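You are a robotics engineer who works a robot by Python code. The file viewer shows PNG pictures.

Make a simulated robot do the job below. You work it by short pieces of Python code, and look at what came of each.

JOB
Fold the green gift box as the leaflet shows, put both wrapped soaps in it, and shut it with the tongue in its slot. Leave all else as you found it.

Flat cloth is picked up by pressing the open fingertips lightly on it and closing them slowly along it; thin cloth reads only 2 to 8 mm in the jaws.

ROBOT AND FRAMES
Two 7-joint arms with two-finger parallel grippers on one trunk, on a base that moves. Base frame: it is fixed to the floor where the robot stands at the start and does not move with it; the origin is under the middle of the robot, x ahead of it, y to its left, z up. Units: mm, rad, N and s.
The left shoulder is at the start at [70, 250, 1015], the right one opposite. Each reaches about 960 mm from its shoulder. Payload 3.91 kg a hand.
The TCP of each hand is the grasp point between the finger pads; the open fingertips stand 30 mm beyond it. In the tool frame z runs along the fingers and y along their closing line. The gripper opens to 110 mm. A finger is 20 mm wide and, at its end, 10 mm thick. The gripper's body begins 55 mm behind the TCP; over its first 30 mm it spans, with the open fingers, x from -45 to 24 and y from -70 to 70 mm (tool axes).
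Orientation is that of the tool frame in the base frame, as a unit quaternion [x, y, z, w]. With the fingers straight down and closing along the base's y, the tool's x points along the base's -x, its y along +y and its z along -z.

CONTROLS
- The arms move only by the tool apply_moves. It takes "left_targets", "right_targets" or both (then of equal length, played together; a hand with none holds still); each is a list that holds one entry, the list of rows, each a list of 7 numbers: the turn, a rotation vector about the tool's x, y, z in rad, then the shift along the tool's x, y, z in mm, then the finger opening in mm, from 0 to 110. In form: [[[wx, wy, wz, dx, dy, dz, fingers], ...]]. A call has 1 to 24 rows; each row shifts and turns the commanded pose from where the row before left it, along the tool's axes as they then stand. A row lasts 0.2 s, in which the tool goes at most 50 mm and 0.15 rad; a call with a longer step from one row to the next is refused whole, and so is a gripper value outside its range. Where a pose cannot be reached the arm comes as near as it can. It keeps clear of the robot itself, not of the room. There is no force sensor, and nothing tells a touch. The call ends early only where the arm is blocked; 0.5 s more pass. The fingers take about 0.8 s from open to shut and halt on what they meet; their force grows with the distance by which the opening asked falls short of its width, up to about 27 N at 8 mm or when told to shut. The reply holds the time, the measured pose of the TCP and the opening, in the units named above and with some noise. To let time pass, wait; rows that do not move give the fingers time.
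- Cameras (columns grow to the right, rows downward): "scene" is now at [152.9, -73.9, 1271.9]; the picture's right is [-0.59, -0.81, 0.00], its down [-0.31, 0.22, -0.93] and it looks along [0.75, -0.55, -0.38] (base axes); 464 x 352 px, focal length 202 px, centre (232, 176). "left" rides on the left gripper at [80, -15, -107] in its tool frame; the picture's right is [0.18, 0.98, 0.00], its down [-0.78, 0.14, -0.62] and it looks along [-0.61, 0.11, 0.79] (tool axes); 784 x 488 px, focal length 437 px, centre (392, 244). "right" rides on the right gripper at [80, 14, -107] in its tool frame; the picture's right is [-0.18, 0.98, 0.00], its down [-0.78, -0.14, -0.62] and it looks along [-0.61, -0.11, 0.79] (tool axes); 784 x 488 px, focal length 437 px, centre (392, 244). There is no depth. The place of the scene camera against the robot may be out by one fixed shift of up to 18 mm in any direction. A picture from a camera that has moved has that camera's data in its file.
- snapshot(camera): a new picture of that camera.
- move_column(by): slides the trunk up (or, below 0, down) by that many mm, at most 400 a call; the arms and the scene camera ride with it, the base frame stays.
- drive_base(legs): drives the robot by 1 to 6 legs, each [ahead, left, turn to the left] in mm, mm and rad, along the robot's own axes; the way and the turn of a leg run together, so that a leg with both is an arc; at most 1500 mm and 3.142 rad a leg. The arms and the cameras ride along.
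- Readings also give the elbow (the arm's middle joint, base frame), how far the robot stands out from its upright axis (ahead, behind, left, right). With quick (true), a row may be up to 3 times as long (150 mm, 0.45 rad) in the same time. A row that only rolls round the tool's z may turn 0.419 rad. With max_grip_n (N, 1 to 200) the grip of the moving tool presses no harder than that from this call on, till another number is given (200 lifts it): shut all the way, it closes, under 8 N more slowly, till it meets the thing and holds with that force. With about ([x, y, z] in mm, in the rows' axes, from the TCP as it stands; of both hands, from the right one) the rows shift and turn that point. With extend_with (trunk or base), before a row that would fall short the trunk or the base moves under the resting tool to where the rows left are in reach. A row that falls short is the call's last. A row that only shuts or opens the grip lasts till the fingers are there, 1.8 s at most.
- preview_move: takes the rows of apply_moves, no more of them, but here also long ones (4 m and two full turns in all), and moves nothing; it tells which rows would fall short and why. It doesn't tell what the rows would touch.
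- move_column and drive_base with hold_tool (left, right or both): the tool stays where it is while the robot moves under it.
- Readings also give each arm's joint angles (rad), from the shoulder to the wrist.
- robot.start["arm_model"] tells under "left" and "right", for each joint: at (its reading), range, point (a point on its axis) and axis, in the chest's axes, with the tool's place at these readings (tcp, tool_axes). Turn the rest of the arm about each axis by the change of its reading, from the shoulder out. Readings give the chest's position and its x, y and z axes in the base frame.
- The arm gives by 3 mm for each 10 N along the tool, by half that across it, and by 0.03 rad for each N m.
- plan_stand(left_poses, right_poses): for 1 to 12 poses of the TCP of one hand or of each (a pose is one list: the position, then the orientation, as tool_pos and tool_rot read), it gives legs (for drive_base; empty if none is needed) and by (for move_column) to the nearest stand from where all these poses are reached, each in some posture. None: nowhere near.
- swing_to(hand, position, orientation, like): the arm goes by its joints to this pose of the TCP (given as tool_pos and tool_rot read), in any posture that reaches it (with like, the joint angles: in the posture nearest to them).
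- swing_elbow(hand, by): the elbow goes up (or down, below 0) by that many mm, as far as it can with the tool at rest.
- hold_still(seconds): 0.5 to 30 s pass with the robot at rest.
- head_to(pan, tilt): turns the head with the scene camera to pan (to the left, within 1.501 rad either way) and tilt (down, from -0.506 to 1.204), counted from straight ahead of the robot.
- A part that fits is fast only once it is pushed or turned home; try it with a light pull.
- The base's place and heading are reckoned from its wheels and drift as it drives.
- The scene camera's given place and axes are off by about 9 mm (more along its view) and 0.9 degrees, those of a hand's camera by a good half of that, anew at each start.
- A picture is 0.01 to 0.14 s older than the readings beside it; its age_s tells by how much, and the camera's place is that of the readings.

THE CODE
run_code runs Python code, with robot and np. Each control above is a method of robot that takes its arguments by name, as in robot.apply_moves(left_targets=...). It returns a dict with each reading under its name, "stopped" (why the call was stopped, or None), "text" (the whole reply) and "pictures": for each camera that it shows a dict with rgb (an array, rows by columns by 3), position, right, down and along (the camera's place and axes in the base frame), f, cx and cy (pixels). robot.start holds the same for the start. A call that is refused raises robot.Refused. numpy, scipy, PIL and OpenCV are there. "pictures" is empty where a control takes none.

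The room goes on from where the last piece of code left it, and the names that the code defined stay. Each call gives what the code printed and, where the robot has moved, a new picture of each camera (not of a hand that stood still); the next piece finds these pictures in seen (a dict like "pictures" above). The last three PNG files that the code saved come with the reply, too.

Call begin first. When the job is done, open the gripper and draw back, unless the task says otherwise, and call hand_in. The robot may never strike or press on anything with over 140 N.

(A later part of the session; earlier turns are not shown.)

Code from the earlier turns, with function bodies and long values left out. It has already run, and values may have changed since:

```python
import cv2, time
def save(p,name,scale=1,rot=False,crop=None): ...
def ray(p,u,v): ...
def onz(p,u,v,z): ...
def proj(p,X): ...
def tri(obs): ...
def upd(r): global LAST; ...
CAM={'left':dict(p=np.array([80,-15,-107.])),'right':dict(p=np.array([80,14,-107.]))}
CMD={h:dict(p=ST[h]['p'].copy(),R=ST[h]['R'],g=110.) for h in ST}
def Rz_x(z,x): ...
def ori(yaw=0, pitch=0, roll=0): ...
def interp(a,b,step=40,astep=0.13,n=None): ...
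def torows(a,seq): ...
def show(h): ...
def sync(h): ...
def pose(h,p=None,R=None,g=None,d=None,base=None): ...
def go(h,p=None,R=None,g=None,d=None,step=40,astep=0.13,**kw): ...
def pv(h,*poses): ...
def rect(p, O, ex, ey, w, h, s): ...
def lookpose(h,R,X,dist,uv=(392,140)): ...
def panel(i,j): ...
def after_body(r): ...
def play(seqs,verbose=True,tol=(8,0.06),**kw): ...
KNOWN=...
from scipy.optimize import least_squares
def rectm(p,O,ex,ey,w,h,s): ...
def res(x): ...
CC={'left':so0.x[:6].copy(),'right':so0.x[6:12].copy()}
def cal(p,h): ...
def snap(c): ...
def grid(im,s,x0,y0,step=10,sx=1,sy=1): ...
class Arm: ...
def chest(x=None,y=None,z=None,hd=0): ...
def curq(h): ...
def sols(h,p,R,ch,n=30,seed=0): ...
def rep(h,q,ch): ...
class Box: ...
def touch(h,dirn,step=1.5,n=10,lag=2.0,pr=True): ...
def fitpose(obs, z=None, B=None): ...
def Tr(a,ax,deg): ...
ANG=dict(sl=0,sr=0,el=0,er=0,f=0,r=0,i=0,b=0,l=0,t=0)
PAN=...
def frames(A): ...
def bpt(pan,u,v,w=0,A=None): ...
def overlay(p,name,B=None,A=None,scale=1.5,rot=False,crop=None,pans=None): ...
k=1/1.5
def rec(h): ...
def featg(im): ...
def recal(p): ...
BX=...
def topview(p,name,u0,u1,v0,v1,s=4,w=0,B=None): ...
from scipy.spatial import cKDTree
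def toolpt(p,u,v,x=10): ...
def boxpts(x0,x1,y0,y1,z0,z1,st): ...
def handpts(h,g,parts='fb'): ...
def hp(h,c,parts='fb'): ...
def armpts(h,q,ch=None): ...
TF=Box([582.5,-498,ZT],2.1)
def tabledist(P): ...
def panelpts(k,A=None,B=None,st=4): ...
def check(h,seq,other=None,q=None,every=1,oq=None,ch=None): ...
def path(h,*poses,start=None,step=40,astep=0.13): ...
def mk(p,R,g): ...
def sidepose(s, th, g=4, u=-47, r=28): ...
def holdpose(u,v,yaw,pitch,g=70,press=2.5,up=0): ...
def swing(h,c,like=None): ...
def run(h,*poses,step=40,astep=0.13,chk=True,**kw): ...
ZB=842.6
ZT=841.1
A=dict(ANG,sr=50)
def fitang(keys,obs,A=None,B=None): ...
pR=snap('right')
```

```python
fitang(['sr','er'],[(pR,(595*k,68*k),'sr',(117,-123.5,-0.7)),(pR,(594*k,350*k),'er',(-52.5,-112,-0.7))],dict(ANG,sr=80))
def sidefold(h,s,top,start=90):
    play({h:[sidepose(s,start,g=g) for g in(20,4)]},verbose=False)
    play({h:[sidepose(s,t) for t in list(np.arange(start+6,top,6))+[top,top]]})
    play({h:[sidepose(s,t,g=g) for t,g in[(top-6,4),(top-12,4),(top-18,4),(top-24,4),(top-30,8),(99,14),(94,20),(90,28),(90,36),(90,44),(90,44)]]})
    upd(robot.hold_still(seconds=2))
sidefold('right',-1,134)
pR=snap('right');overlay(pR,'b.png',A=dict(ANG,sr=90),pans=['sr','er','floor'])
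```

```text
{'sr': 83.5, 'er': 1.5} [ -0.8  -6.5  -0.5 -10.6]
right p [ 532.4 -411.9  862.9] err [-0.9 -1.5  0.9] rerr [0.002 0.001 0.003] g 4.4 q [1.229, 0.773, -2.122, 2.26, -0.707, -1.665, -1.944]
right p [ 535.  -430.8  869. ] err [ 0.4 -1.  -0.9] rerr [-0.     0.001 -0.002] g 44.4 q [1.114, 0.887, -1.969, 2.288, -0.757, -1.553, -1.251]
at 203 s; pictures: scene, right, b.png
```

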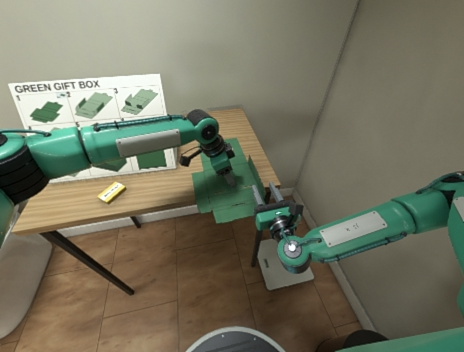

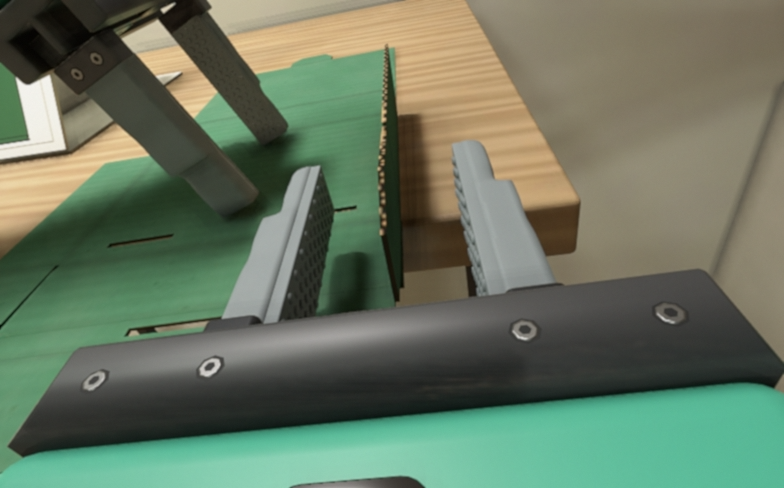

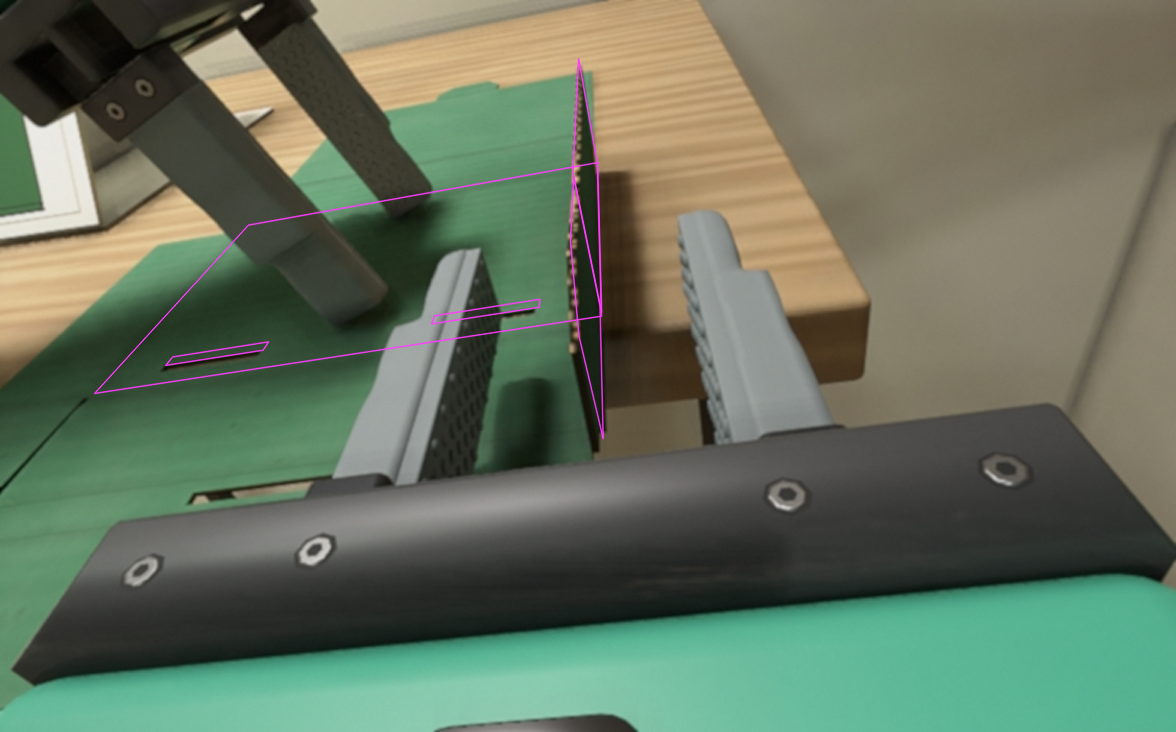

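```python
ANG['sr']=90
run('right',pose('right',d=[0,0,50]),pose('right',d=[10,-60,110]),step=20)
run('left',holdpose(62,5,-90,20,up=60),mk([600,-180,1000],ori(-50,20),70),step=30)
a=sidepose(1,0,g=30,u=-60,r=90);b=dict(a);b['p']=a['p']+[20,20,130]
s=path('left',mk([580,-130,1000],ori(-20,50,30),30),b,a);qL=check('left',s)
check('left',[sidepose(1,t) for t in range(0,141,10)],q=qL)
s=path('right',mk([600,-480,1010],ori(20,45,-90),70),holdpose(62,-5,90,20,up=110),holdpose(62,-5,90,20,up=8));check('right',s,other=a,oq=qL)
```

```text
right: ikerr 0.0 margin 0.05 other 33 leaflet 279 table 38 rwall 61 bwall 532 end q=[ 1.33  1.16 -1.88  2.47 -0.54 -1.35 -1.32] m=0.05 elbow=[ 280. -851. 1078.] wrist=[ 355. -502.  980.]
right p [ 544.6 -490.1  978.2] err [ 0.  -0.3 -1.6] rerr [-0.002  0.003  0.002] g 44.4 q [1.325, 1.155, -1.883, 2.468, -0.55, -1.358, -1.323]
left: ikerr 0.1 margin 0.58 other 87 leaflet 120 table 16 rwall 605 bwall 389 end q=[ 1.79  0.58 -1.71  1.86  1.61 -1.18  0.39] m=0.66 elbow=[ 418.  212. 1200.] wrist=[ 558. -130. 1178.]
left p [ 598.5 -179.6 1001.1] err [-1.5  0.4  1.1] rerr [-0.005 -0.001  0.004] g 70.2 q [1.782, 0.588, -1.689, 1.878, 1.597, -1.19, 0.412]
left: ikerr 7.8 margin 0.00 other 193 leaflet 147 table 30 rwall 725 bwall 438 end q=[ 1.21  0.34 -2.14  2.11 -0.52 -2.01  0.39] m=0.00 elbow=[436. 130. 981.] wrist=[ 316. -191.  842.]
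left: ikerr 0.2 margin 0.00 other 42 leaflet 174 table 19 rwall 592 bwall 544 end q=[ 1.2   0.09 -2.02  1.92 -0.39 -2.01 -2.12] m=0.00 elbow=[455.  30. 975.] wrist=[ 336. -302.  860.]
right: ikerr 0.0 margin 0.04 other 154 leaflet 165 table 6 rwall 64 bwall 388 end q=[ 1.36  0.65 -1.46  1.64  1.62 -1.29 -0.66] m=0.72 elbow=[ 428. -715. 1062.] wrist=[ 643. -413. 1058.]
at 207 s; pictures: scene, right, left
```

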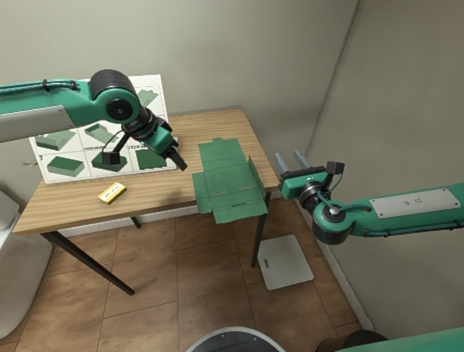

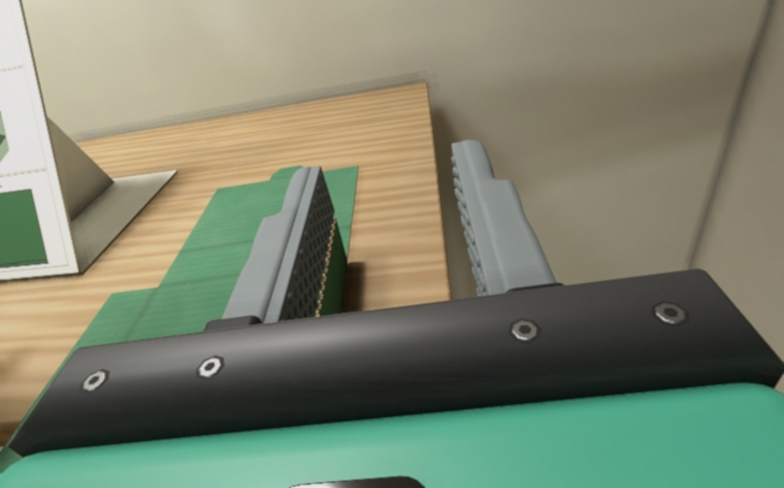

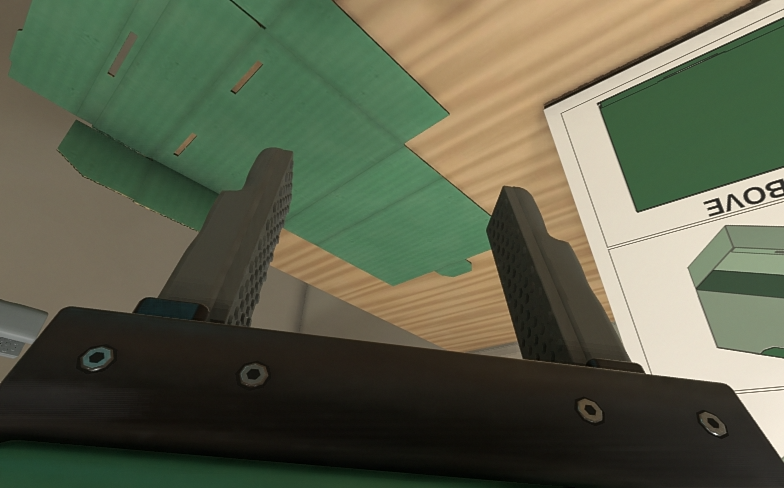

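```python
def elbow(h,by):
    r=upd(robot.swing_elbow(hand=h,by=by));show(h);print(r['stopped'],r[h+'_elbow'],{k:r[k] for k in r if k not in KNOWN})
run('left',mk([570,-130,1000],ori(-20,45,30),30))
elbow('left',-230)
s=path('left',b,a);qL=check('left',s)
check('left',[sidepose(1,t) for t in range(0,141,10)],q=qL)
pv('left',b,a,sidepose(1,0),sidepose(1,45),sidepose(1,90),sidepose(1,135))
```

```text
left: ikerr 0.0 margin 0.26 other 207 leaflet 150 table 122 rwall 738 bwall 442 end q=[ 1.79  0.77 -1.8   2.25  0.89 -1.12  0.8 ] m=0.26 elbow=[ 373.  276. 1189.] wrist=[ 444.  -84. 1134.]
left p [ 570.8 -129.6 1001.6] err [0.8 0.4 1.6] rerr [-0.002 -0.001  0.   ] g 30.0 q [1.777, 0.784, -1.777, 2.264, 0.88, -1.133, 0.792]
left p [ 570.3 -130.5 1002.2] err [ 0.3 -0.5  2.2] rerr [-0.001  0.001  0.001] g 30.0 q [1.026, 0.653, -0.929, 2.265, 0.737, -1.588, 0.358]
None [367.1, 236.3, 968.3] {}
left: ikerr 0.0 margin 0.12 other 193 leaflet 172 table 30 rwall 725 bwall 489 end q=[ 0.99  0.44 -1.91  2.11 -0.71 -1.87  0.18] m=0.14 elbow=[388. 164. 920.] wrist=[ 316. -191.  842.]
left: ikerr 0.2 margin 0.00 other 42 leaflet 174 table 19 rwall 592 bwall 544 end q=[ 1.2   0.09 -2.02  1.91 -0.39 -2.01 -2.12] m=0.00 elbow=[455.  30. 975.] wrist=[ 336. -302.  860.]
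every row is in reach
at 211 s; pictures: scene, right, left
```

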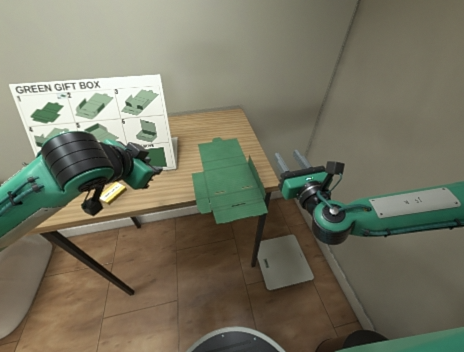

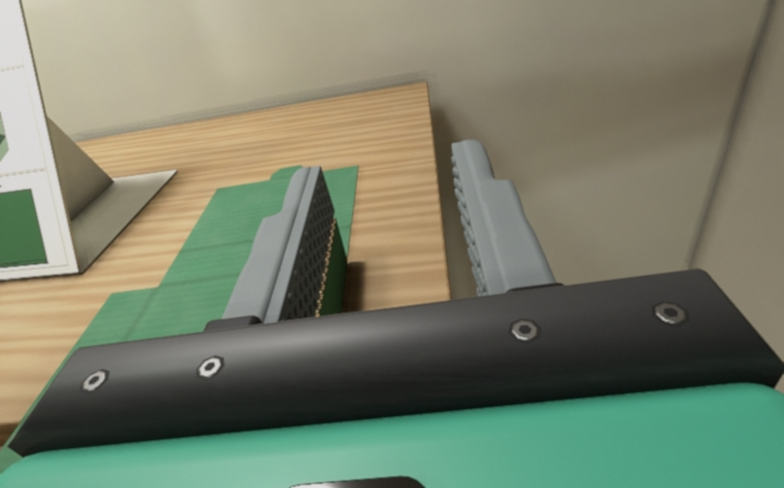

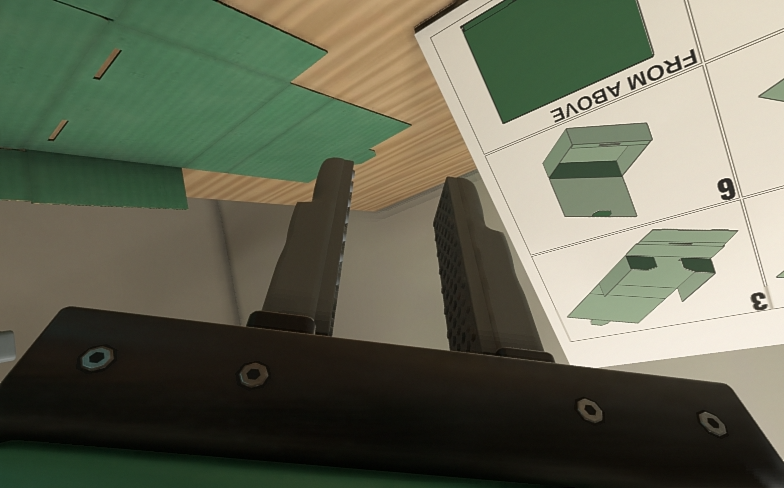

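```python
elbow('left',-80)
run('left',b,a);print(LAST['left_elbow'])
elbow('left',-60)
check('left',[sidepose(1,t) for t in range(0,141,10)])
run('right',mk([600,-480,1010],ori(20,45,-90),70),holdpose(62,-5,90,20,up=110),holdpose(62,-5,90,20,up=7))
touch('right',[0,0,-1],n=8,lag=2.0);show('right')
run('left',sidepose(1,0,g=30,u=-50,r=60),sidepose(1,0,g=30,u=-46,r=28),step=15)
overlay(snap('left'),'a.png');overlay(snap('right'),'b.png')
```

```text
left p [ 569.5 -129.7 1002.6] err [-0.5  0.3  2.6] rerr [-0.001  0.001  0.001] g 30.0 q [0.831, 0.49, -0.689, 2.264, 0.627, -1.747, 0.166]
None [355.4, 186.4, 898.2] {}
left: ikerr 0.0 margin 0.14 other 193 leaflet 172 table 30 rwall 725 bwall 489 end q=[ 0.79  0.49 -1.7   2.11 -0.84 -1.73  0.04] m=0.28 elbow=[338. 177. 871.] wrist=[ 316. -191.  842.]
left p [ 505.9 -180.2  843.7] err [ 0.5 -1.1  1.9] rerr [-0.003 -0.001 -0.001] g 30.0 q [0.796, 0.485, -1.707, 2.122, -0.843, -1.74, 0.037]
[339.6, 178.5, 870.6]
left p [ 505.9 -180.5  844.2] err [ 0.5 -1.4  2.4] rerr [ 0.001  0.003 -0.001] g 30.0 q [0.501, 0.48, -1.395, 2.122, -0.983, -1.517, -0.138]
None [257.7, 175.4, 809.9] {}
left: ikerr 0.0 margin 0.09 other 42 leaflet 174 table 19 rwall 592 bwall 544 end q=[ 1.03  0.16 -1.85  1.92 -0.58 -1.91 -2.31] m=0.09 elbow=[422.  54. 918.] wrist=[ 336. -302.  860.]
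right: ikerr 0.0 margin 0.04 other 154 leaflet 165 table 5 rwall 64 bwall 388 end q=[ 1.37  0.65 -1.47  1.63  1.63 -1.28 -0.66] m=0.73 elbow=[ 428. -715. 1065.] wrist=[ 643. -413. 1057.]
right p [ 640.3 -350.1  877.8] err [ 1.8 -2.3 -0.9] rerr [-0.001  0.001  0.002] g 70.4 q [1.363, 0.651, -1.454, 1.648, 1.616, -1.292, -0.656]
[ 639.7 -349.3  876.2] -0.1
[ 637.6 -349.2  875.3] 0.5
[ 638.2 -348.4  873.9] 0.6
[ 638.1 -348.4  873.8] 2.0
[ 638.2 -348.4  873.7] 3.4
right p [ 638.2 -348.4  873.7] err [-0.3 -0.6  2.5] rerr [-0.002 -0.     0.002] g 70.4 q [1.354, 0.654, -1.456, 1.651, 1.607, -1.285, -0.656]
left: ikerr 0.1 margin 0.42 other 91 leaflet 171 table 18 rwall 663 bwall 544 end q=[ 0.53  0.31 -1.4   1.98 -0.98 -1.52 -0.17] m=0.48 elbow=[282. 112. 795.] wrist=[ 334. -252.  842.]
left p [ 523.2 -240.9  843.3] err [-0.2 -0.8  1.4] rerr [-0.001 -0.001  0.001] g 30.0 q [0.525, 0.312, -1.393, 1.993, -0.983, -1.527, -0.178]
at 225 s; pictures: scene, right, left, a.png, b.png
```

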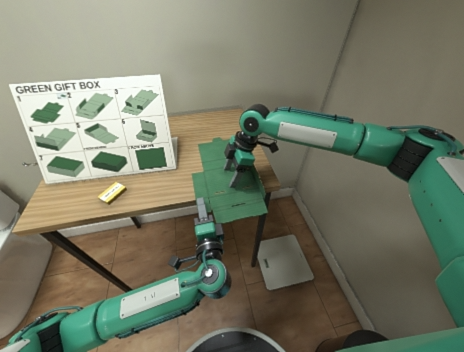

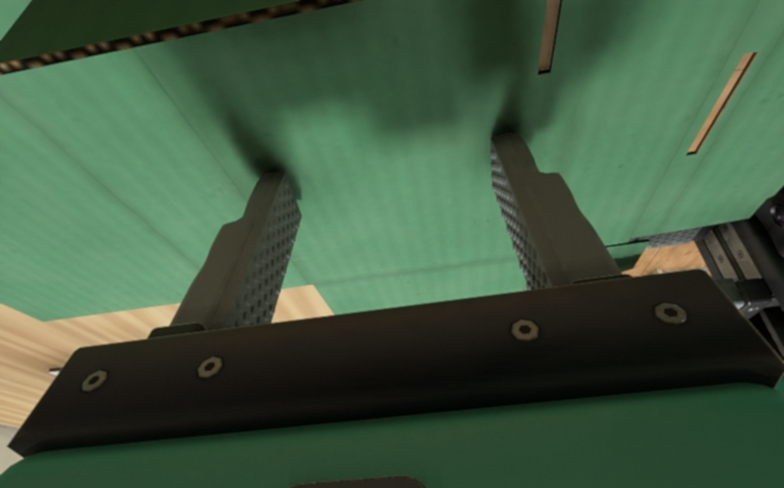

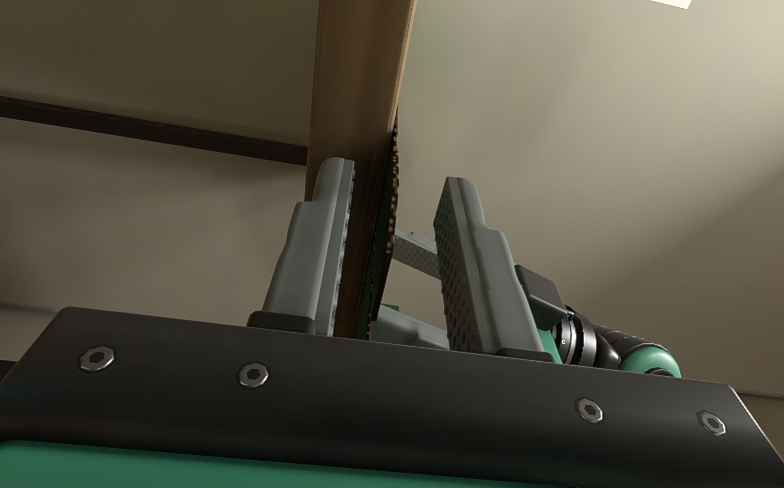

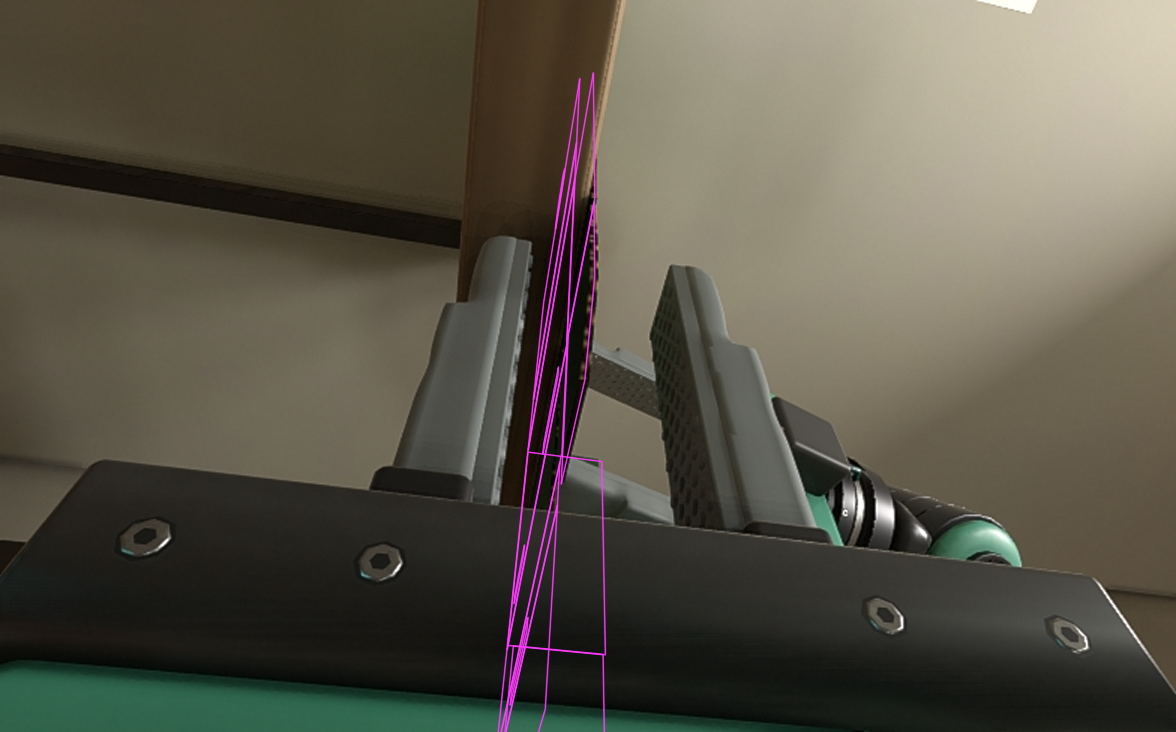

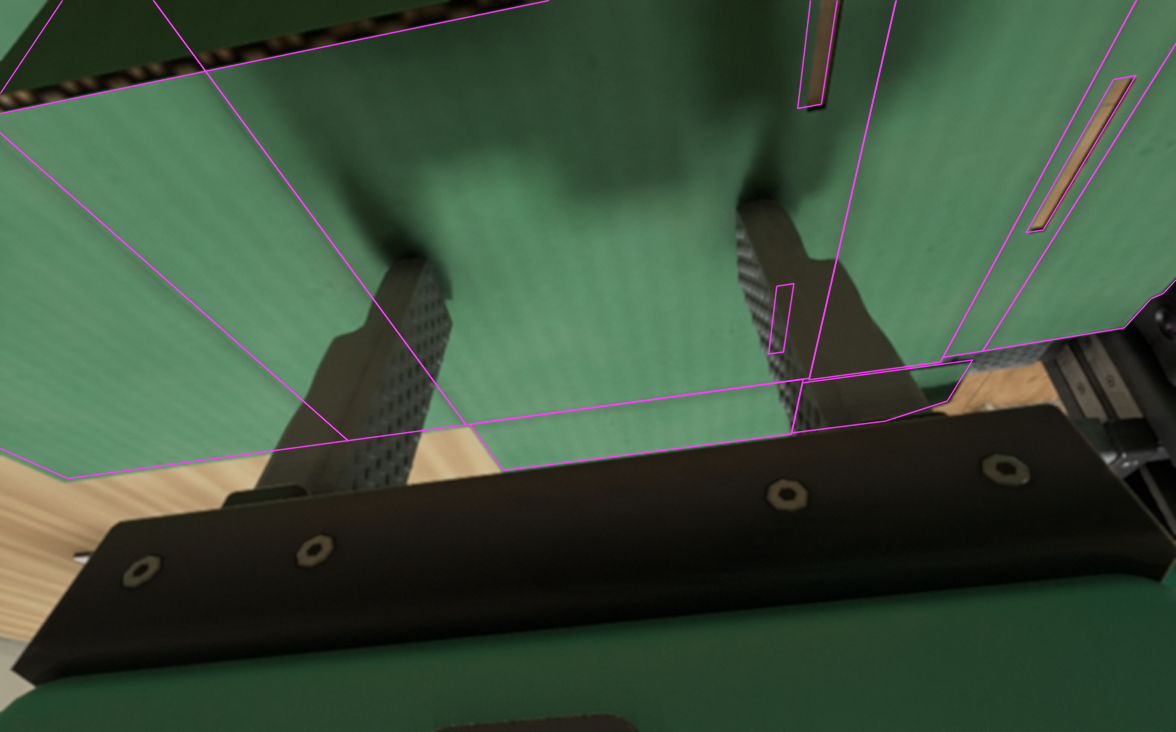

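```python
play({'left':[sidepose(1,0,g=4)]})
play({'left':[sidepose(1,t) for t in range(6,91,6)]})
play({'left':[sidepose(1,t) for t in list(range(96,128,6))+[128,128]]})
overlay(snap('left'),'a.png',A=dict(ANG,sl=128),pans=['sl','el','floor'])
play({'left':[sidepose(1,t,g=g) for t,g in[(122,4),(116,4),(110,4),(104,8),(99,14),(94,20),(90,28),(90,36),(90,44),(90,44)]]})
upd(robot.hold_still(seconds=2))
pL=snap('left');overlay(pL,'b.png',A=dict(ANG,sl=90),pans=['sl','el','floor','sr','er'])
```

```text
left p [ 521.7 -240.4  843.5] err [-0.7 -0.2  1.6] rerr [-0.001  0.001  0.003] g 4.0 q [0.524, 0.314, -1.395, 1.995, -0.984, -1.527, -0.18]
left p [ 524.4 -269.   870.1] err [ 0.2 -0.9  0.2] rerr [ 0.002 -0.003  0.008] g 4.3 q [0.81, 0.243, -1.625, 1.986, -0.796, -1.775, -1.656]
left p [ 525.3 -286.4  865.3] err [ 0.  -1.1  1.4] rerr [-0.     0.     0.005] g 4.4 q [0.777, 0.202, -1.602, 1.941, -0.817, -1.754, -2.335]
left p [ 524.3 -268.5  871.1] err [ 0.1 -0.4  1.2] rerr [-0.003 -0.002  0.001] g 43.5 q [0.639, 0.244, -1.464, 1.99, -0.913, -1.637, -1.768]
at 235 s; pictures: scene, left, a.png, b.png
```

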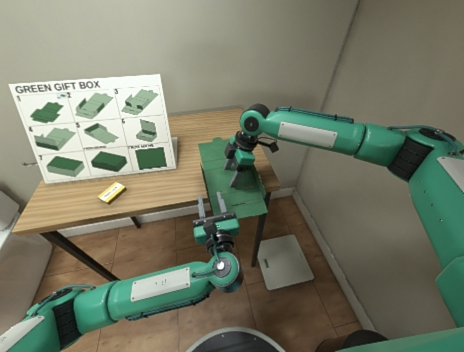

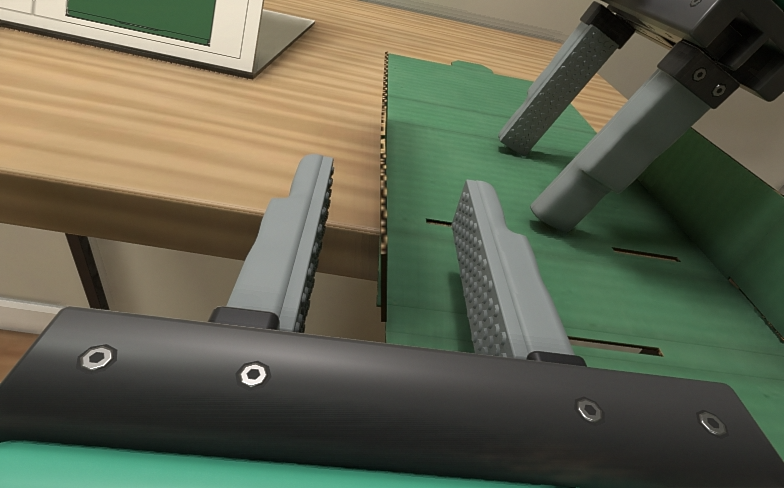

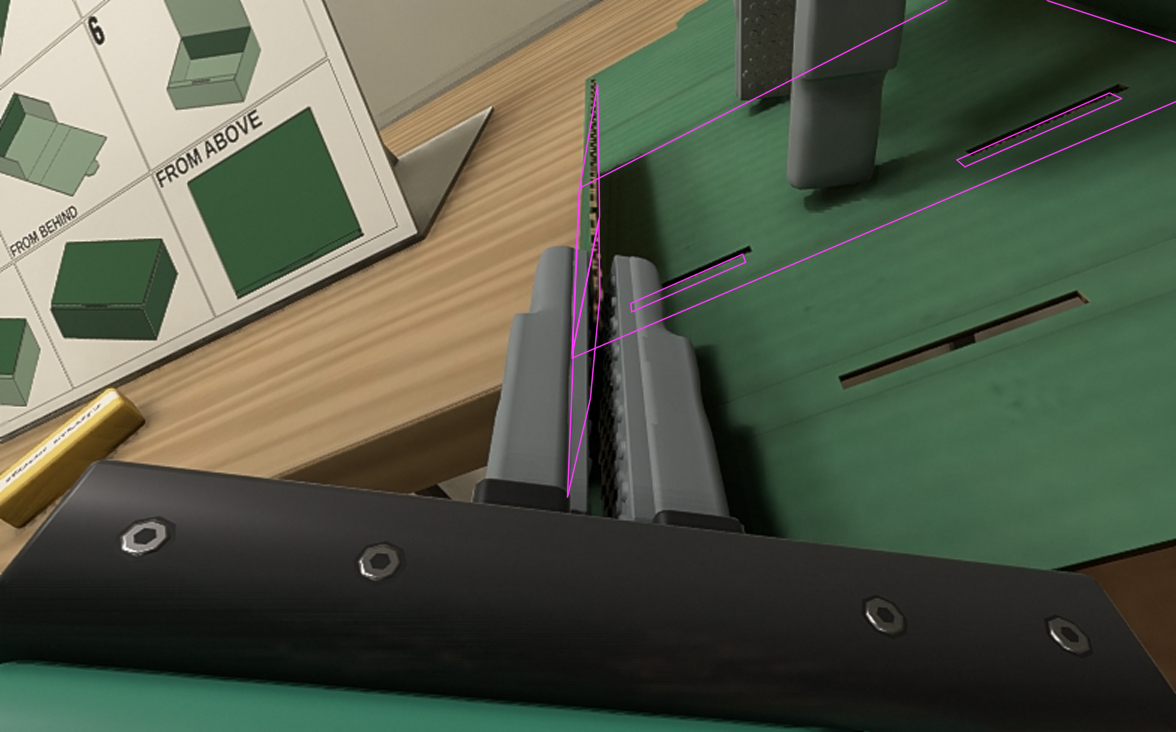

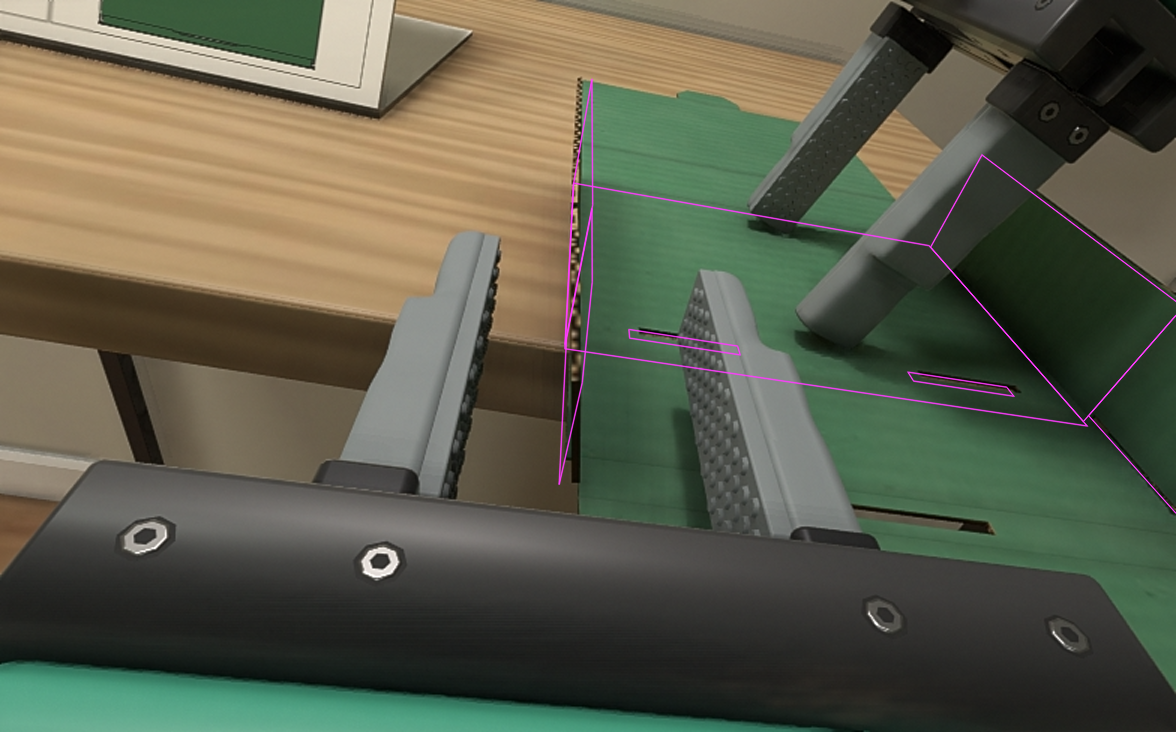

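```python
pR=snap('right')
BX=fitpose([(pL,(640*k,327*k),(14,62)),(pL,(1018*k,387*k),(14,-62)),(pL,(921*k,372*k),(14,-28)),(pL,(990*k,522*k),(-46,-21.5)),(pR,(551,72),(10,-28)),(pR,(756,53),(-50,-21.5)),(pR,(695,153),(-50,21.5)),(pR,(314,286),(117,81))])
fitang(['sl'],[(pL,(580*k,78*k),'sl',(117,123.5,-0.7)),(pL,(577*k,380*k),'el',(-52.5,112,-0.7))],dict(ANG,sl=80))
sidefold('left',1,135)
pL=snap('left');overlay(pL,'b.png',A=dict(ANG,sl=90),pans=['sl','el','floor','sr','er'])
```

```text
fit [ 577.692 -347.659    3.161] res [-3.9  0.1 -4.6 -0.1 -5.8 -0.6 -5.7 -1.4 -1.9 -4.6  6.1 -3.8  2.4  0.6
 -4.4 -3.1]
{'sl': 85.5} [ 5.3 -0.7 -3.3 -3.7]
left p [ 526.7 -289.4  861.9] err [-0.7 -0.3  0.3] rerr [-0.005 -0.002  0.008] g 3.9 q [0.789, 0.199, -1.618, 1.929, -0.808, -1.751, -2.433]
left p [ 525.4 -270.6  869.6] err [-0.9 -1.2 -0.2] rerr [-0.003 -0.001  0.001] g 44.1 q [0.639, 0.246, -1.463, 1.986, -0.909, -1.621, -1.763]
at 242 s; pictures: scene, left, b.png
```

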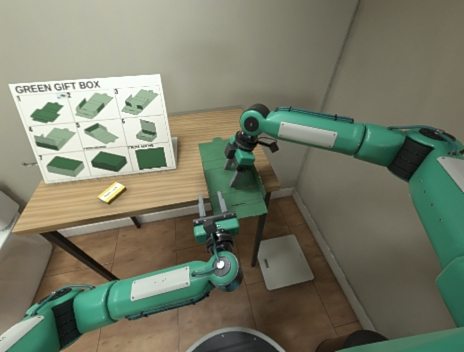

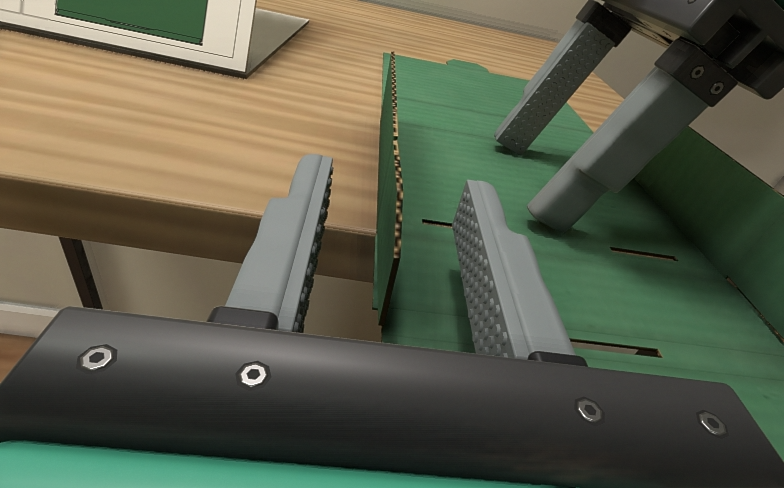

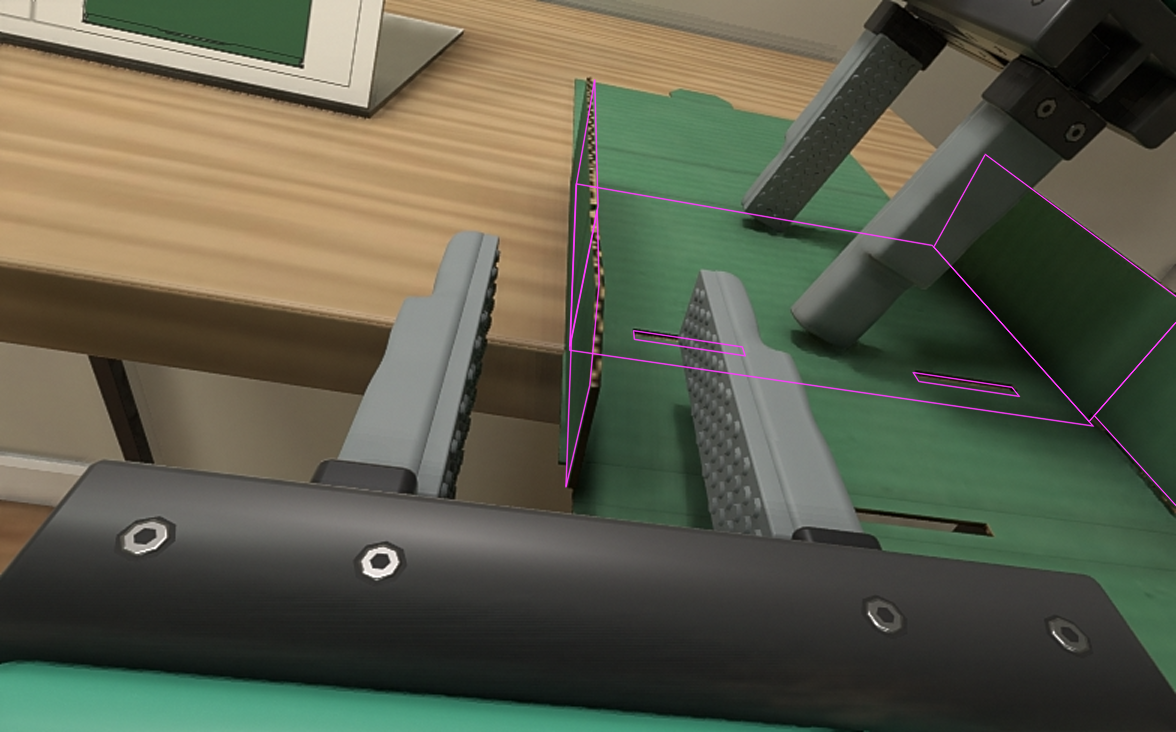

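```python
ANG['sl']=90
def earpose(s,th,g=4,r=33,w=12,up=0):
    t=np.radians(th);rad=np.array([-np.cos(t),-s*np.sin(t),0])
    hinge=np.array([2,81*s,0.])+np.array([0,0.7*s,0])
    return mk(BX.P(hinge+r*rad+[0,0,w+31+up]),BX.R*Rz_x([0,0,-1],-rad),g)
def boxdist(h,seq,A=None,pans=None,parts='fb'):
    out={}
    for k in (pans or PAN):
        T=cKDTree(panelpts(k,A));out[k]=round(min(T.query(hp(h,c,parts))[0].min() for c in seq))
    print(h,out)
HR=holdpose(62,-38,90,28,press=2.5)
s=path('right',pose('right',d=[0,0,12]),holdpose(62,-38,90,28,up=12),HR);qR=check('right',s);boxdist('right',s)
l1=pose('left',d=[0,0,60]);l2=mk([540,-200,1000],ori(-45,50,-90),30);l3=earpose(1,0,g=30,up=110);l3['p']+=[0,40,0]
s=path('left',l1,l2,mk([540,-200,1000],ori(-130,0),30),l3,earpose(1,0,g=30,up=50),earpose(1,0,g=30));qL=check('left',s,other=HR,oq=qR);boxdist('left',s)
s=[earpose(1,t) for t in range(0,141,10)];check('left',s,other=HR,oq=qR,q=qL);boxdist('left',s)
```

```text
right: ikerr 0.0 margin 0.71 other 46 leaflet 165 table -2 rwall 157 bwall 386 end q=[ 1.28  0.76 -1.39  1.64  1.71 -1.21 -0.81] m=0.80 elbow=[ 397. -750. 1046.] wrist=[ 647. -476. 1039.]
Traceback (most recent call last):
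  File "code44", line 13, in <module>
    s=path('right',pose('right',d=[0,0,12]),holdpose(62,-38,90,28,up=12),HR);qR=check('right',s);boxdist('right',s)
                                                                                                 ~~~~~~~^^^^^^^^^^^
  File "code44", line 10, in boxdist
    T=cKDTree(panelpts(k,A));out[k]=round(min(T.query(hp(h,c,parts))[0].min() for c in seq))
              ~~~~~~~~^^^^^
  File "code30", line 27, in panelpts
    from matplotlib.path import Path
ModuleNotFoundError: No module named 'matplotlib'
at 242 s; pictures: none, as the robot has not moved
```

```python
_PP={}
def panelpts(k,A=None,B=None,st=3):
    if k not in _PP:
        pl=np.array(PAN[k][0],float);lo,hi_=pl.min(0),pl.max(0)
        g=np.stack(np.meshgrid(np.linspace(lo[0],hi_[0],int((hi_[0]-lo[0])/st)+2),np.linspace(lo[1],hi_[1],int((hi_[1]-lo[1])/st)+2)),-1).reshape(-1,2)
        _PP[k]=g[[cv2.pointPolygonTest(pl.astype(np.float32),(float(a),float(b)),True)>-0.1 for a,b in g]]
    g=_PP[k];F=frames(A or ANG)[k];return (B or BX).P((F@np.c_[g,np.zeros(len(g)),np.ones(len(g))].T).T[:,:3])
boxdist('right',s)
l1=pose('left',d=[0,0,60]);l2=mk([540,-200,1000],ori(-45,50,-90),30);l3=earpose(1,0,g=30,up=110);l3['p']+=[0,40,0]
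s=path('left',l1,l2,mk([540,-200,1000],ori(-130,0),30),l3,earpose(1,0,g=30,up=50),earpose(1,0,g=30));qL=check('left',s,other=HR,oq=qR);boxdist('left',s)
s=[earpose(1,t) for t in range(0,141,10)];check('left',s,other=HR,oq=qR,q=qL);boxdist('left',s)
print(CMD['left']['R'].as_matrix(),l2['R'].as_matrix(),ori(0,90,180).as_matrix())
```

```text
right {'floor': 0, 'f': 16, 'r': 54, 'i': 65, 'b': 12, 'l': 50, 't': 163, 'sl': 64, 'el': 66, 'sr': 16, 'er': 18}
left: ikerr 180.9 margin 0.00 other 39 leaflet 155 table 25 rwall 624 bwall 442 end q=[ 1.59  0.25 -1.73  1.72 -1.57  1.41 -3.  ] m=0.00 elbow=[ 477.   92. 1133.] wrist=[ 542. -268. 1075.]
left {'floor': 24, 'f': 12, 'r': 12, 'i': 13, 'b': 140, 'l': 163, 't': 252, 'sl': 26, 'el': 14, 'sr': 107, 'er': 103}
left: ikerr 177.9 margin 0.00 other 5 leaflet 125 table 14 rwall 595 bwall 417 end q=[ 1.56  0.17 -1.7   1.49 -1.57  1.44 -2.49] m=0.51 elbow=[ 482.   62. 1122.] wrist=[ 602. -286. 1076.]
left {'floor': 12, 'f': 12, 'r': 12, 'i': 17, 'b': 77, 'l': 112, 't': 200, 'sl': 1, 'el': 0, 'sr': 79, 'er': 80}
[[-0.     0.055  0.998]
 [ 0.    -0.998  0.055]
 [ 1.     0.    -0.   ]] [[-0.707 -0.455  0.542]
 [-0.707  0.455 -0.542]
 [-0.    -0.766 -0.643]] [[ 0.  0.  1.]
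 [ 0. -1.  0.]
 [ 1.  0. -0.]]
at 242 s; pictures: none, as the robot has not moved
```

```python
def earpose(s,th,g=4,r=35,w=12,up=0,lean=15):
    t=np.radians(th);rad=np.array([-np.cos(t),-s*np.sin(t),0]);l=np.radians(lean)
    hinge=np.array([2,81*s,0.])+np.array([0,0.7*s,0])
    z=np.array([0,0,-1])*np.cos(l)+rad*np.sin(l)
    return mk(BX.P(hinge+r*rad+[0,0,w+2+up]-z*31),BX.R*Rz_x(z,-rad),g)
HR=holdpose(66,-42,90,28,press=2.5,g=60)
sR=path('right',pose('right',d=[0,0,12]),pose('right',d=[0,0,12],g=60),holdpose(66,-42,90,28,up=12,g=60),HR,step=10);qR=check('right',sR);boxdist('right',sR)
def el(th,**kw): return earpose(1,th,lean=np.clip((th-30)/5,0,20),r=33+np.clip((th-30)/25,0,4),**kw)
sL=path('left',l1,mk([540,-240,970],ori(0,60,180),30),mk([545,-240,980],ori(0,30,180),30),el(0,g=30,up=70),el(0,g=30,up=40));qL=check('left',sL,other=HR,oq=qR);boxdist('left',sL)
for t in (0,45,90,120,135):
    qL=check('left',[el(t)],other=HR,oq=qR,q=qL);boxdist('left',[el(t)],pans=['floor','f','sl'])
```

```text
right: ikerr 0.1 margin 0.71 other 46 leaflet 165 table -2 rwall 157 bwall 382 end q=[ 1.28  0.76 -1.39  1.62  1.72 -1.22 -0.82] m=0.79 elbow=[ 397. -750. 1046.] wrist=[ 651. -480. 1039.]
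right {'floor': 1, 'f': 16, 'r': 54, 'i': 66, 'b': 13, 'l': 51, 't': 163, 'sl': 64, 'el': 66, 'sr': 12, 'er': 21}
left: ikerr 6.5 margin 0.00 other 58 leaflet 177 table 51 rwall 624 bwall 444 end q=[ 1.17  0.18 -1.13  1.73  1.21 -1.97 -1.72] m=0.04 elbow=[454.  65. 981.] wrist=[ 542. -268. 1118.]
left {'floor': 50, 'f': 46, 'r': 46, 'i': 13, 'b': 143, 'l': 185, 't': 278, 'sl': 29, 'el': 19, 'sr': 128, 'er': 103}
left: ikerr 0.0 margin 0.10 other 43 leaflet 156 table 27 rwall 626 bwall 444 end q=[ 1.12  0.19 -1.18  1.72  1.16 -1.91 -1.74] m=0.10 elbow=[445.  71. 963.] wrist=[ 542. -268. 1078.]
left {'floor': 25, 'f': 14, 'sl': 22}
left: ikerr 0.0 margin 0.05 other 12 leaflet 157 table 16 rwall 598 bwall 465 end q=[ 1.05  0.11 -1.07  1.64  1.09 -1.96 -1.03] m=0.05 elbow=[438.  38. 938.] wrist=[ 560. -282. 1077.]
left {'floor': 15, 'f': 13, 'sl': 21}
left: ikerr 0.0 margin 0.11 other 54 leaflet 143 table 13 rwall 640 bwall 449 end q=[ 0.94  0.09 -0.91  1.64  0.96 -1.89 -0.37] m=0.11 elbow=[416.  32. 901.] wrist=[ 575. -255. 1073.]
left {'floor': 12, 'f': 12, 'sl': 17}
left: ikerr 0.0 margin 0.17 other 44 leaflet 132 table 12 rwall 620 bwall 436 end q=[ 0.86  0.09 -0.84  1.72  0.78 -1.84  0.08] m=0.17 elbow=[396.  34. 875.] wrist=[ 558. -239. 1067.]
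left {'floor': 11, 'f': 12, 'sl': 4}
left: ikerr 0.0 margin 0.16 other 32 leaflet 135 table 12 rwall 616 bwall 439 end q=[ 0.82  0.08 -0.83  1.75  0.66 -1.84  0.3 ] m=0.16 elbow=[388.  30. 866.] wrist=[ 546. -240. 1064.]
left {'floor': 11, 'f': 17, 'sl': 1}
at 242 s; pictures: none, as the robot has not moved
```

```python
HR=holdpose(82,-42,90,28,press=2.5,g=45)
def el(th,s=1,**kw): return earpose(s,th,lean=np.clip(th/4,0,12),r=35+np.clip(th/12,0,7),**kw)
run('left',l1,mk([540,-240,970],ori(0,60,180),30))
elbow('left',120)
run('left',mk([545,-240,980],ori(0,30,180),30))
run('right',pose('right',d=[0,0,12]),pose('right',d=[0,0,12],g=45),holdpose(82,-42,90,28,up=10,g=45),holdpose(82,-42,90,28,up=6,g=45),step=10)
touch('right',[0,0,-1],n=8,lag=2.0,pr=False);show('right')
run('left',el(0,g=30,up=70),el(0,g=30,up=40));print(LAST['left_elbow'])
qL=None
for t in (0,45,90,120,135):
    qL=check('left',[el(t)],q=qL);boxdist('left',[el(t)],pans=['floor','f','sl'])
overlay(snap('left'),'a.png')
```

```text
left: ikerr 0.0 margin 0.11 other 30 leaflet 181 table 51 rwall 624 bwall 526 end q=[ 0.74  0.15 -1.04  2.21 -0.19 -1.9  -2.18] m=0.11 elbow=[361.  54. 840.] wrist=[ 376. -240. 1065.]
left p [ 539.1 -241.3  972.1] err [-0.9 -1.3  2.1] rerr [ 0.003  0.004 -0.001] g 30.2 q [0.747, 0.157, -1.042, 2.22, -0.18, -1.909, -2.18]
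left p [ 539.2 -241.2  972. ] err [-0.8 -1.2  2. ] rerr [ 0.002 -0.     0.004] g 30.2 q [1.108, 0.295, -1.351, 2.22, 0.131, -1.922, -1.747]
None [430.3, 108.2, 959.4] {}
left: ikerr 0.1 margin 0.00 other 63 leaflet 192 table 95 rwall 655 bwall 508 end q=[ 1.15  0.24 -1.11  2.04  0.75 -2.01 -1.79] m=0.00 elbow=[445.  90. 976.] wrist=[ 450. -240. 1144.]
left p [ 546.6 -241.   979.8] err [ 1.6 -1.  -0.2] rerr [-0.001  0.006  0.002] g 30.2 q [1.232, 0.276, -1.178, 2.049, 0.833, -1.955, -1.716]
right: ikerr 0.0 margin 0.71 other 56 leaflet 165 table 4 rwall 166 bwall 366 end q=[ 1.3   0.73 -1.38  1.56  1.73 -1.23 -0.85] m=0.77 elbow=[ 405. -742. 1048.] wrist=[ 667. -479. 1045.]
right p [ 662.2 -391.3  876.7] err [ 0.  -1.  -0.6] rerr [0.003 0.003 0.002] g 45.4 q [1.292, 0.737, -1.368, 1.58, 1.721, -1.243, -0.84]
right p [ 661.8 -391.6  872.9] err [-0.4 -1.3  1.6] rerr [0.003 0.    0.002] g 45.2 q [1.285, 0.737, -1.368, 1.578, 1.717, -1.237, -0.845]
left: ikerr 0.1 margin 0.00 other 61 leaflet 178 table 60 rwall 626 bwall 446 end q=[ 1.17  0.18 -1.13  1.73  1.21 -1.97 -1.72] m=0.04 elbow=[453.  66. 981.] wrist=[ 540. -268. 1118.]
left p [ 540.1 -268.7  927.1] err [-0.1 -0.8 -0.5] rerr [-0.002 -0.002  0.001] g 30.2 q [1.415, 0.257, -1.414, 1.752, 1.436, -1.71, -1.635]
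[472.8, 93.0, 1068.9]
left: ikerr 0.0 margin 0.35 other 47 leaflet 157 table 28 rwall 626 bwall 446 end q=[ 1.36  0.26 -1.46  1.73  1.38 -1.66 -1.66] m=0.35 elbow=[ 468.   94. 1048.] wrist=[ 540. -268. 1078.]
left {'floor': 27, 'f': 14, 'sl': 24}
left: ikerr 0.0 margin 0.38 other 20 leaflet 139 table 17 rwall 605 bwall 454 end q=[ 1.28  0.23 -1.35  1.61  1.46 -1.63 -0.98] m=0.38 elbow=[ 462.   85. 1019.] wrist=[ 578. -263. 1073.]
left {'floor': 16, 'f': 12, 'sl': 21}
left: ikerr 0.0 margin 0.45 other 48 leaflet 147 table 13 rwall 633 bwall 449 end q=[ 1.26  0.23 -1.32  1.63  1.31 -1.55 -0.21] m=0.45 elbow=[ 460.   85. 1010.] wrist=[ 575. -262. 1073.]
left {'floor': 12, 'f': 12, 'sl': 24}
left: ikerr 0.0 margin 0.44 other 37 leaflet 134 table 13 rwall 607 bwall 428 end q=[ 1.25  0.23 -1.31  1.63  1.2  -1.57  0.31] m=0.44 elbow=[ 459.   84. 1006.] wrist=[ 573. -263. 1073.]
left {'floor': 12, 'f': 14, 'sl': 11}
left: ikerr 0.0 margin 0.41 other 21 leaflet 133 table 13 rwall 604 bwall 426 end q=[ 1.24  0.22 -1.3   1.63  1.14 -1.6   0.56] m=0.41 elbow=[ 458.   82. 1004.] wrist=[ 572. -263. 1073.]
left {'floor': 12, 'f': 20, 'sl': 4}
at 253 s; pictures: scene, right, left, a.png
```

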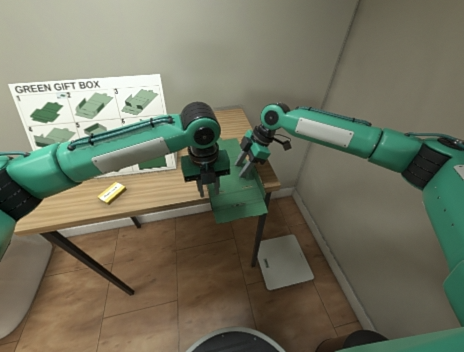

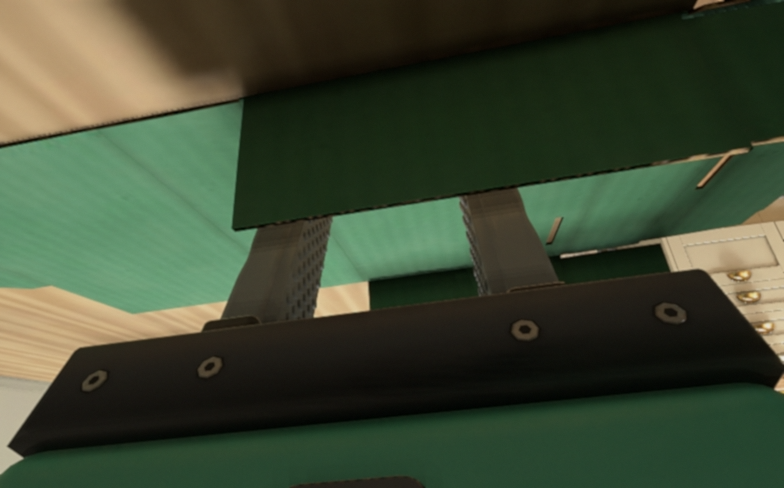

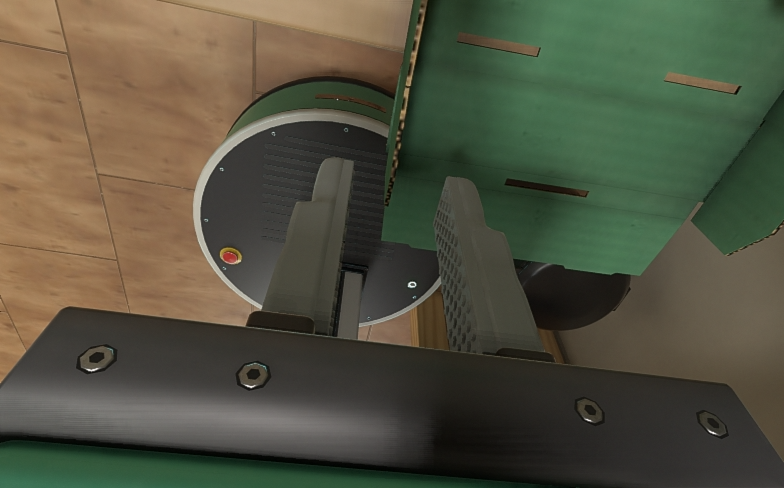

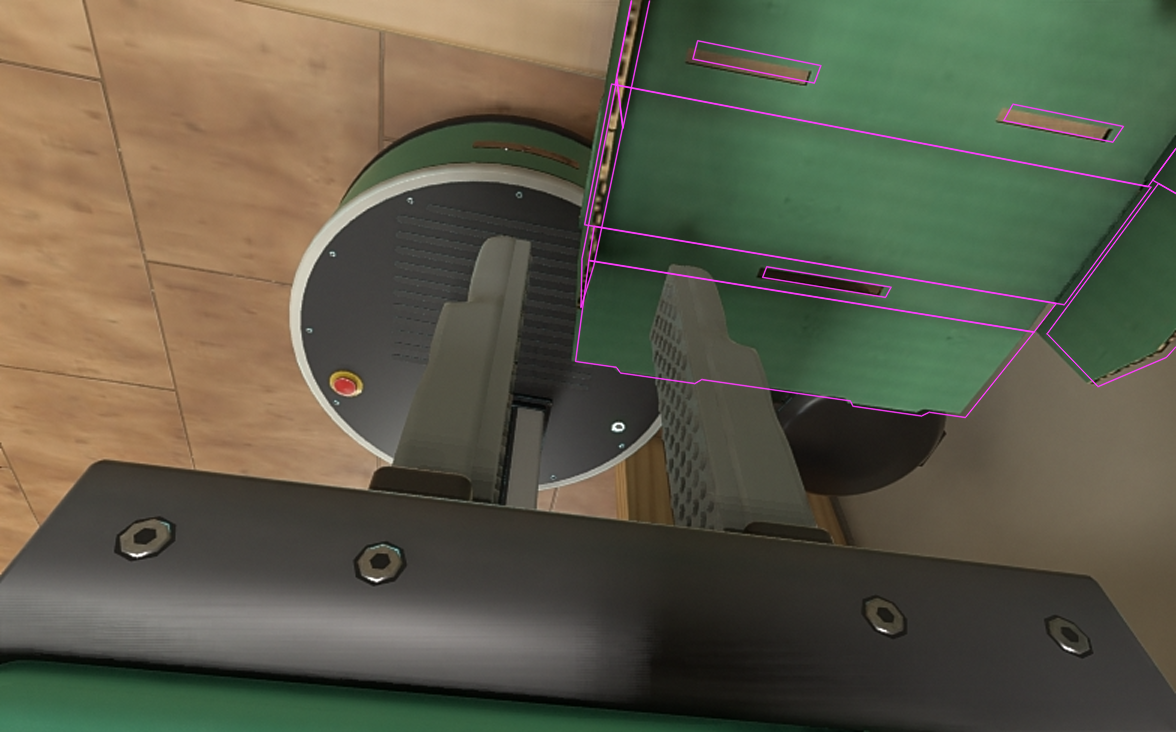

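```python
pL=snap('left')
BX=fitpose([(pL,(457,41),(10,62)),(pL,(540,47),(14,28)),(pL,(668,72),(14,-28)),(pL,(738,95),(10,-62)),(pL,(507,178),(-46,21.5)),(pL,(587,197),(-50,-21.5))])
run('left',el(0,g=30,up=20),el(0,g=30),step=15,chk=False)
play({'left':[el(0,g=4)]})
play({'left':[el(t) for t in range(6,91,6)]})
overlay(snap('left'),'a.png',A=dict(ANG,el=90))
play({'left':[el(t) for t in list(range(96,130,6))+[130,130]]})
overlay(snap('left'),'b.png',A=dict(ANG,el=130))
play({'left':[el(t,g=g) for t,g in[(124,4),(118,4),(112,4),(106,8),(100,14),(94,20),(90,28),(90,36),(90,40),(90,40)]]})
upd(robot.hold_still(seconds=2))
pL=snap('left');overlay(pL,'c.png',A=dict(ANG,el=90))
```

```text
fit [ 576.73  -345.974    3.505] res [-0.7  0.3  1.  -0.6  1.1 -0.9 -1.1 -0.3  0.1  0.6 -0.4  1.6]
left p [ 539.4 -267.2  887.5] err [ 0.6 -0.8 -0.1] rerr [0.004 0.    0.003] g 30.2 q [1.36, 0.262, -1.454, 1.749, 1.377, -1.667, -1.637]
left p [ 539.2 -266.7  887.8] err [ 0.4 -0.3  0.2] rerr [0.004 0.002 0.003] g 4.3 q [1.361, 0.264, -1.454, 1.749, 1.379, -1.669, -1.637]
left p [ 576.3 -300.5  885.6] err [ 0.4 -0.7 -1.3] rerr [-0.002 -0.001  0.   ] g 4.3 q [1.257, 0.239, -1.316, 1.649, 1.311, -1.557, -0.188]
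left p [ 597.2 -289.7  886.9] err [-1.   0.4 -0. ] rerr [ 0.001  0.002 -0.001] g 4.3 q [1.236, 0.234, -1.295, 1.655, 1.152, -1.6, 0.49]
left p [ 576.4 -301.3  886.7] err [ 0.5 -1.5 -0.2] rerr [ 0.002  0.003 -0.002] g 39.9 q [1.25, 0.239, -1.311, 1.646, 1.307, -1.562, -0.197]
at 264 s; pictures: scene, left, a.png, b.png, c.png
```

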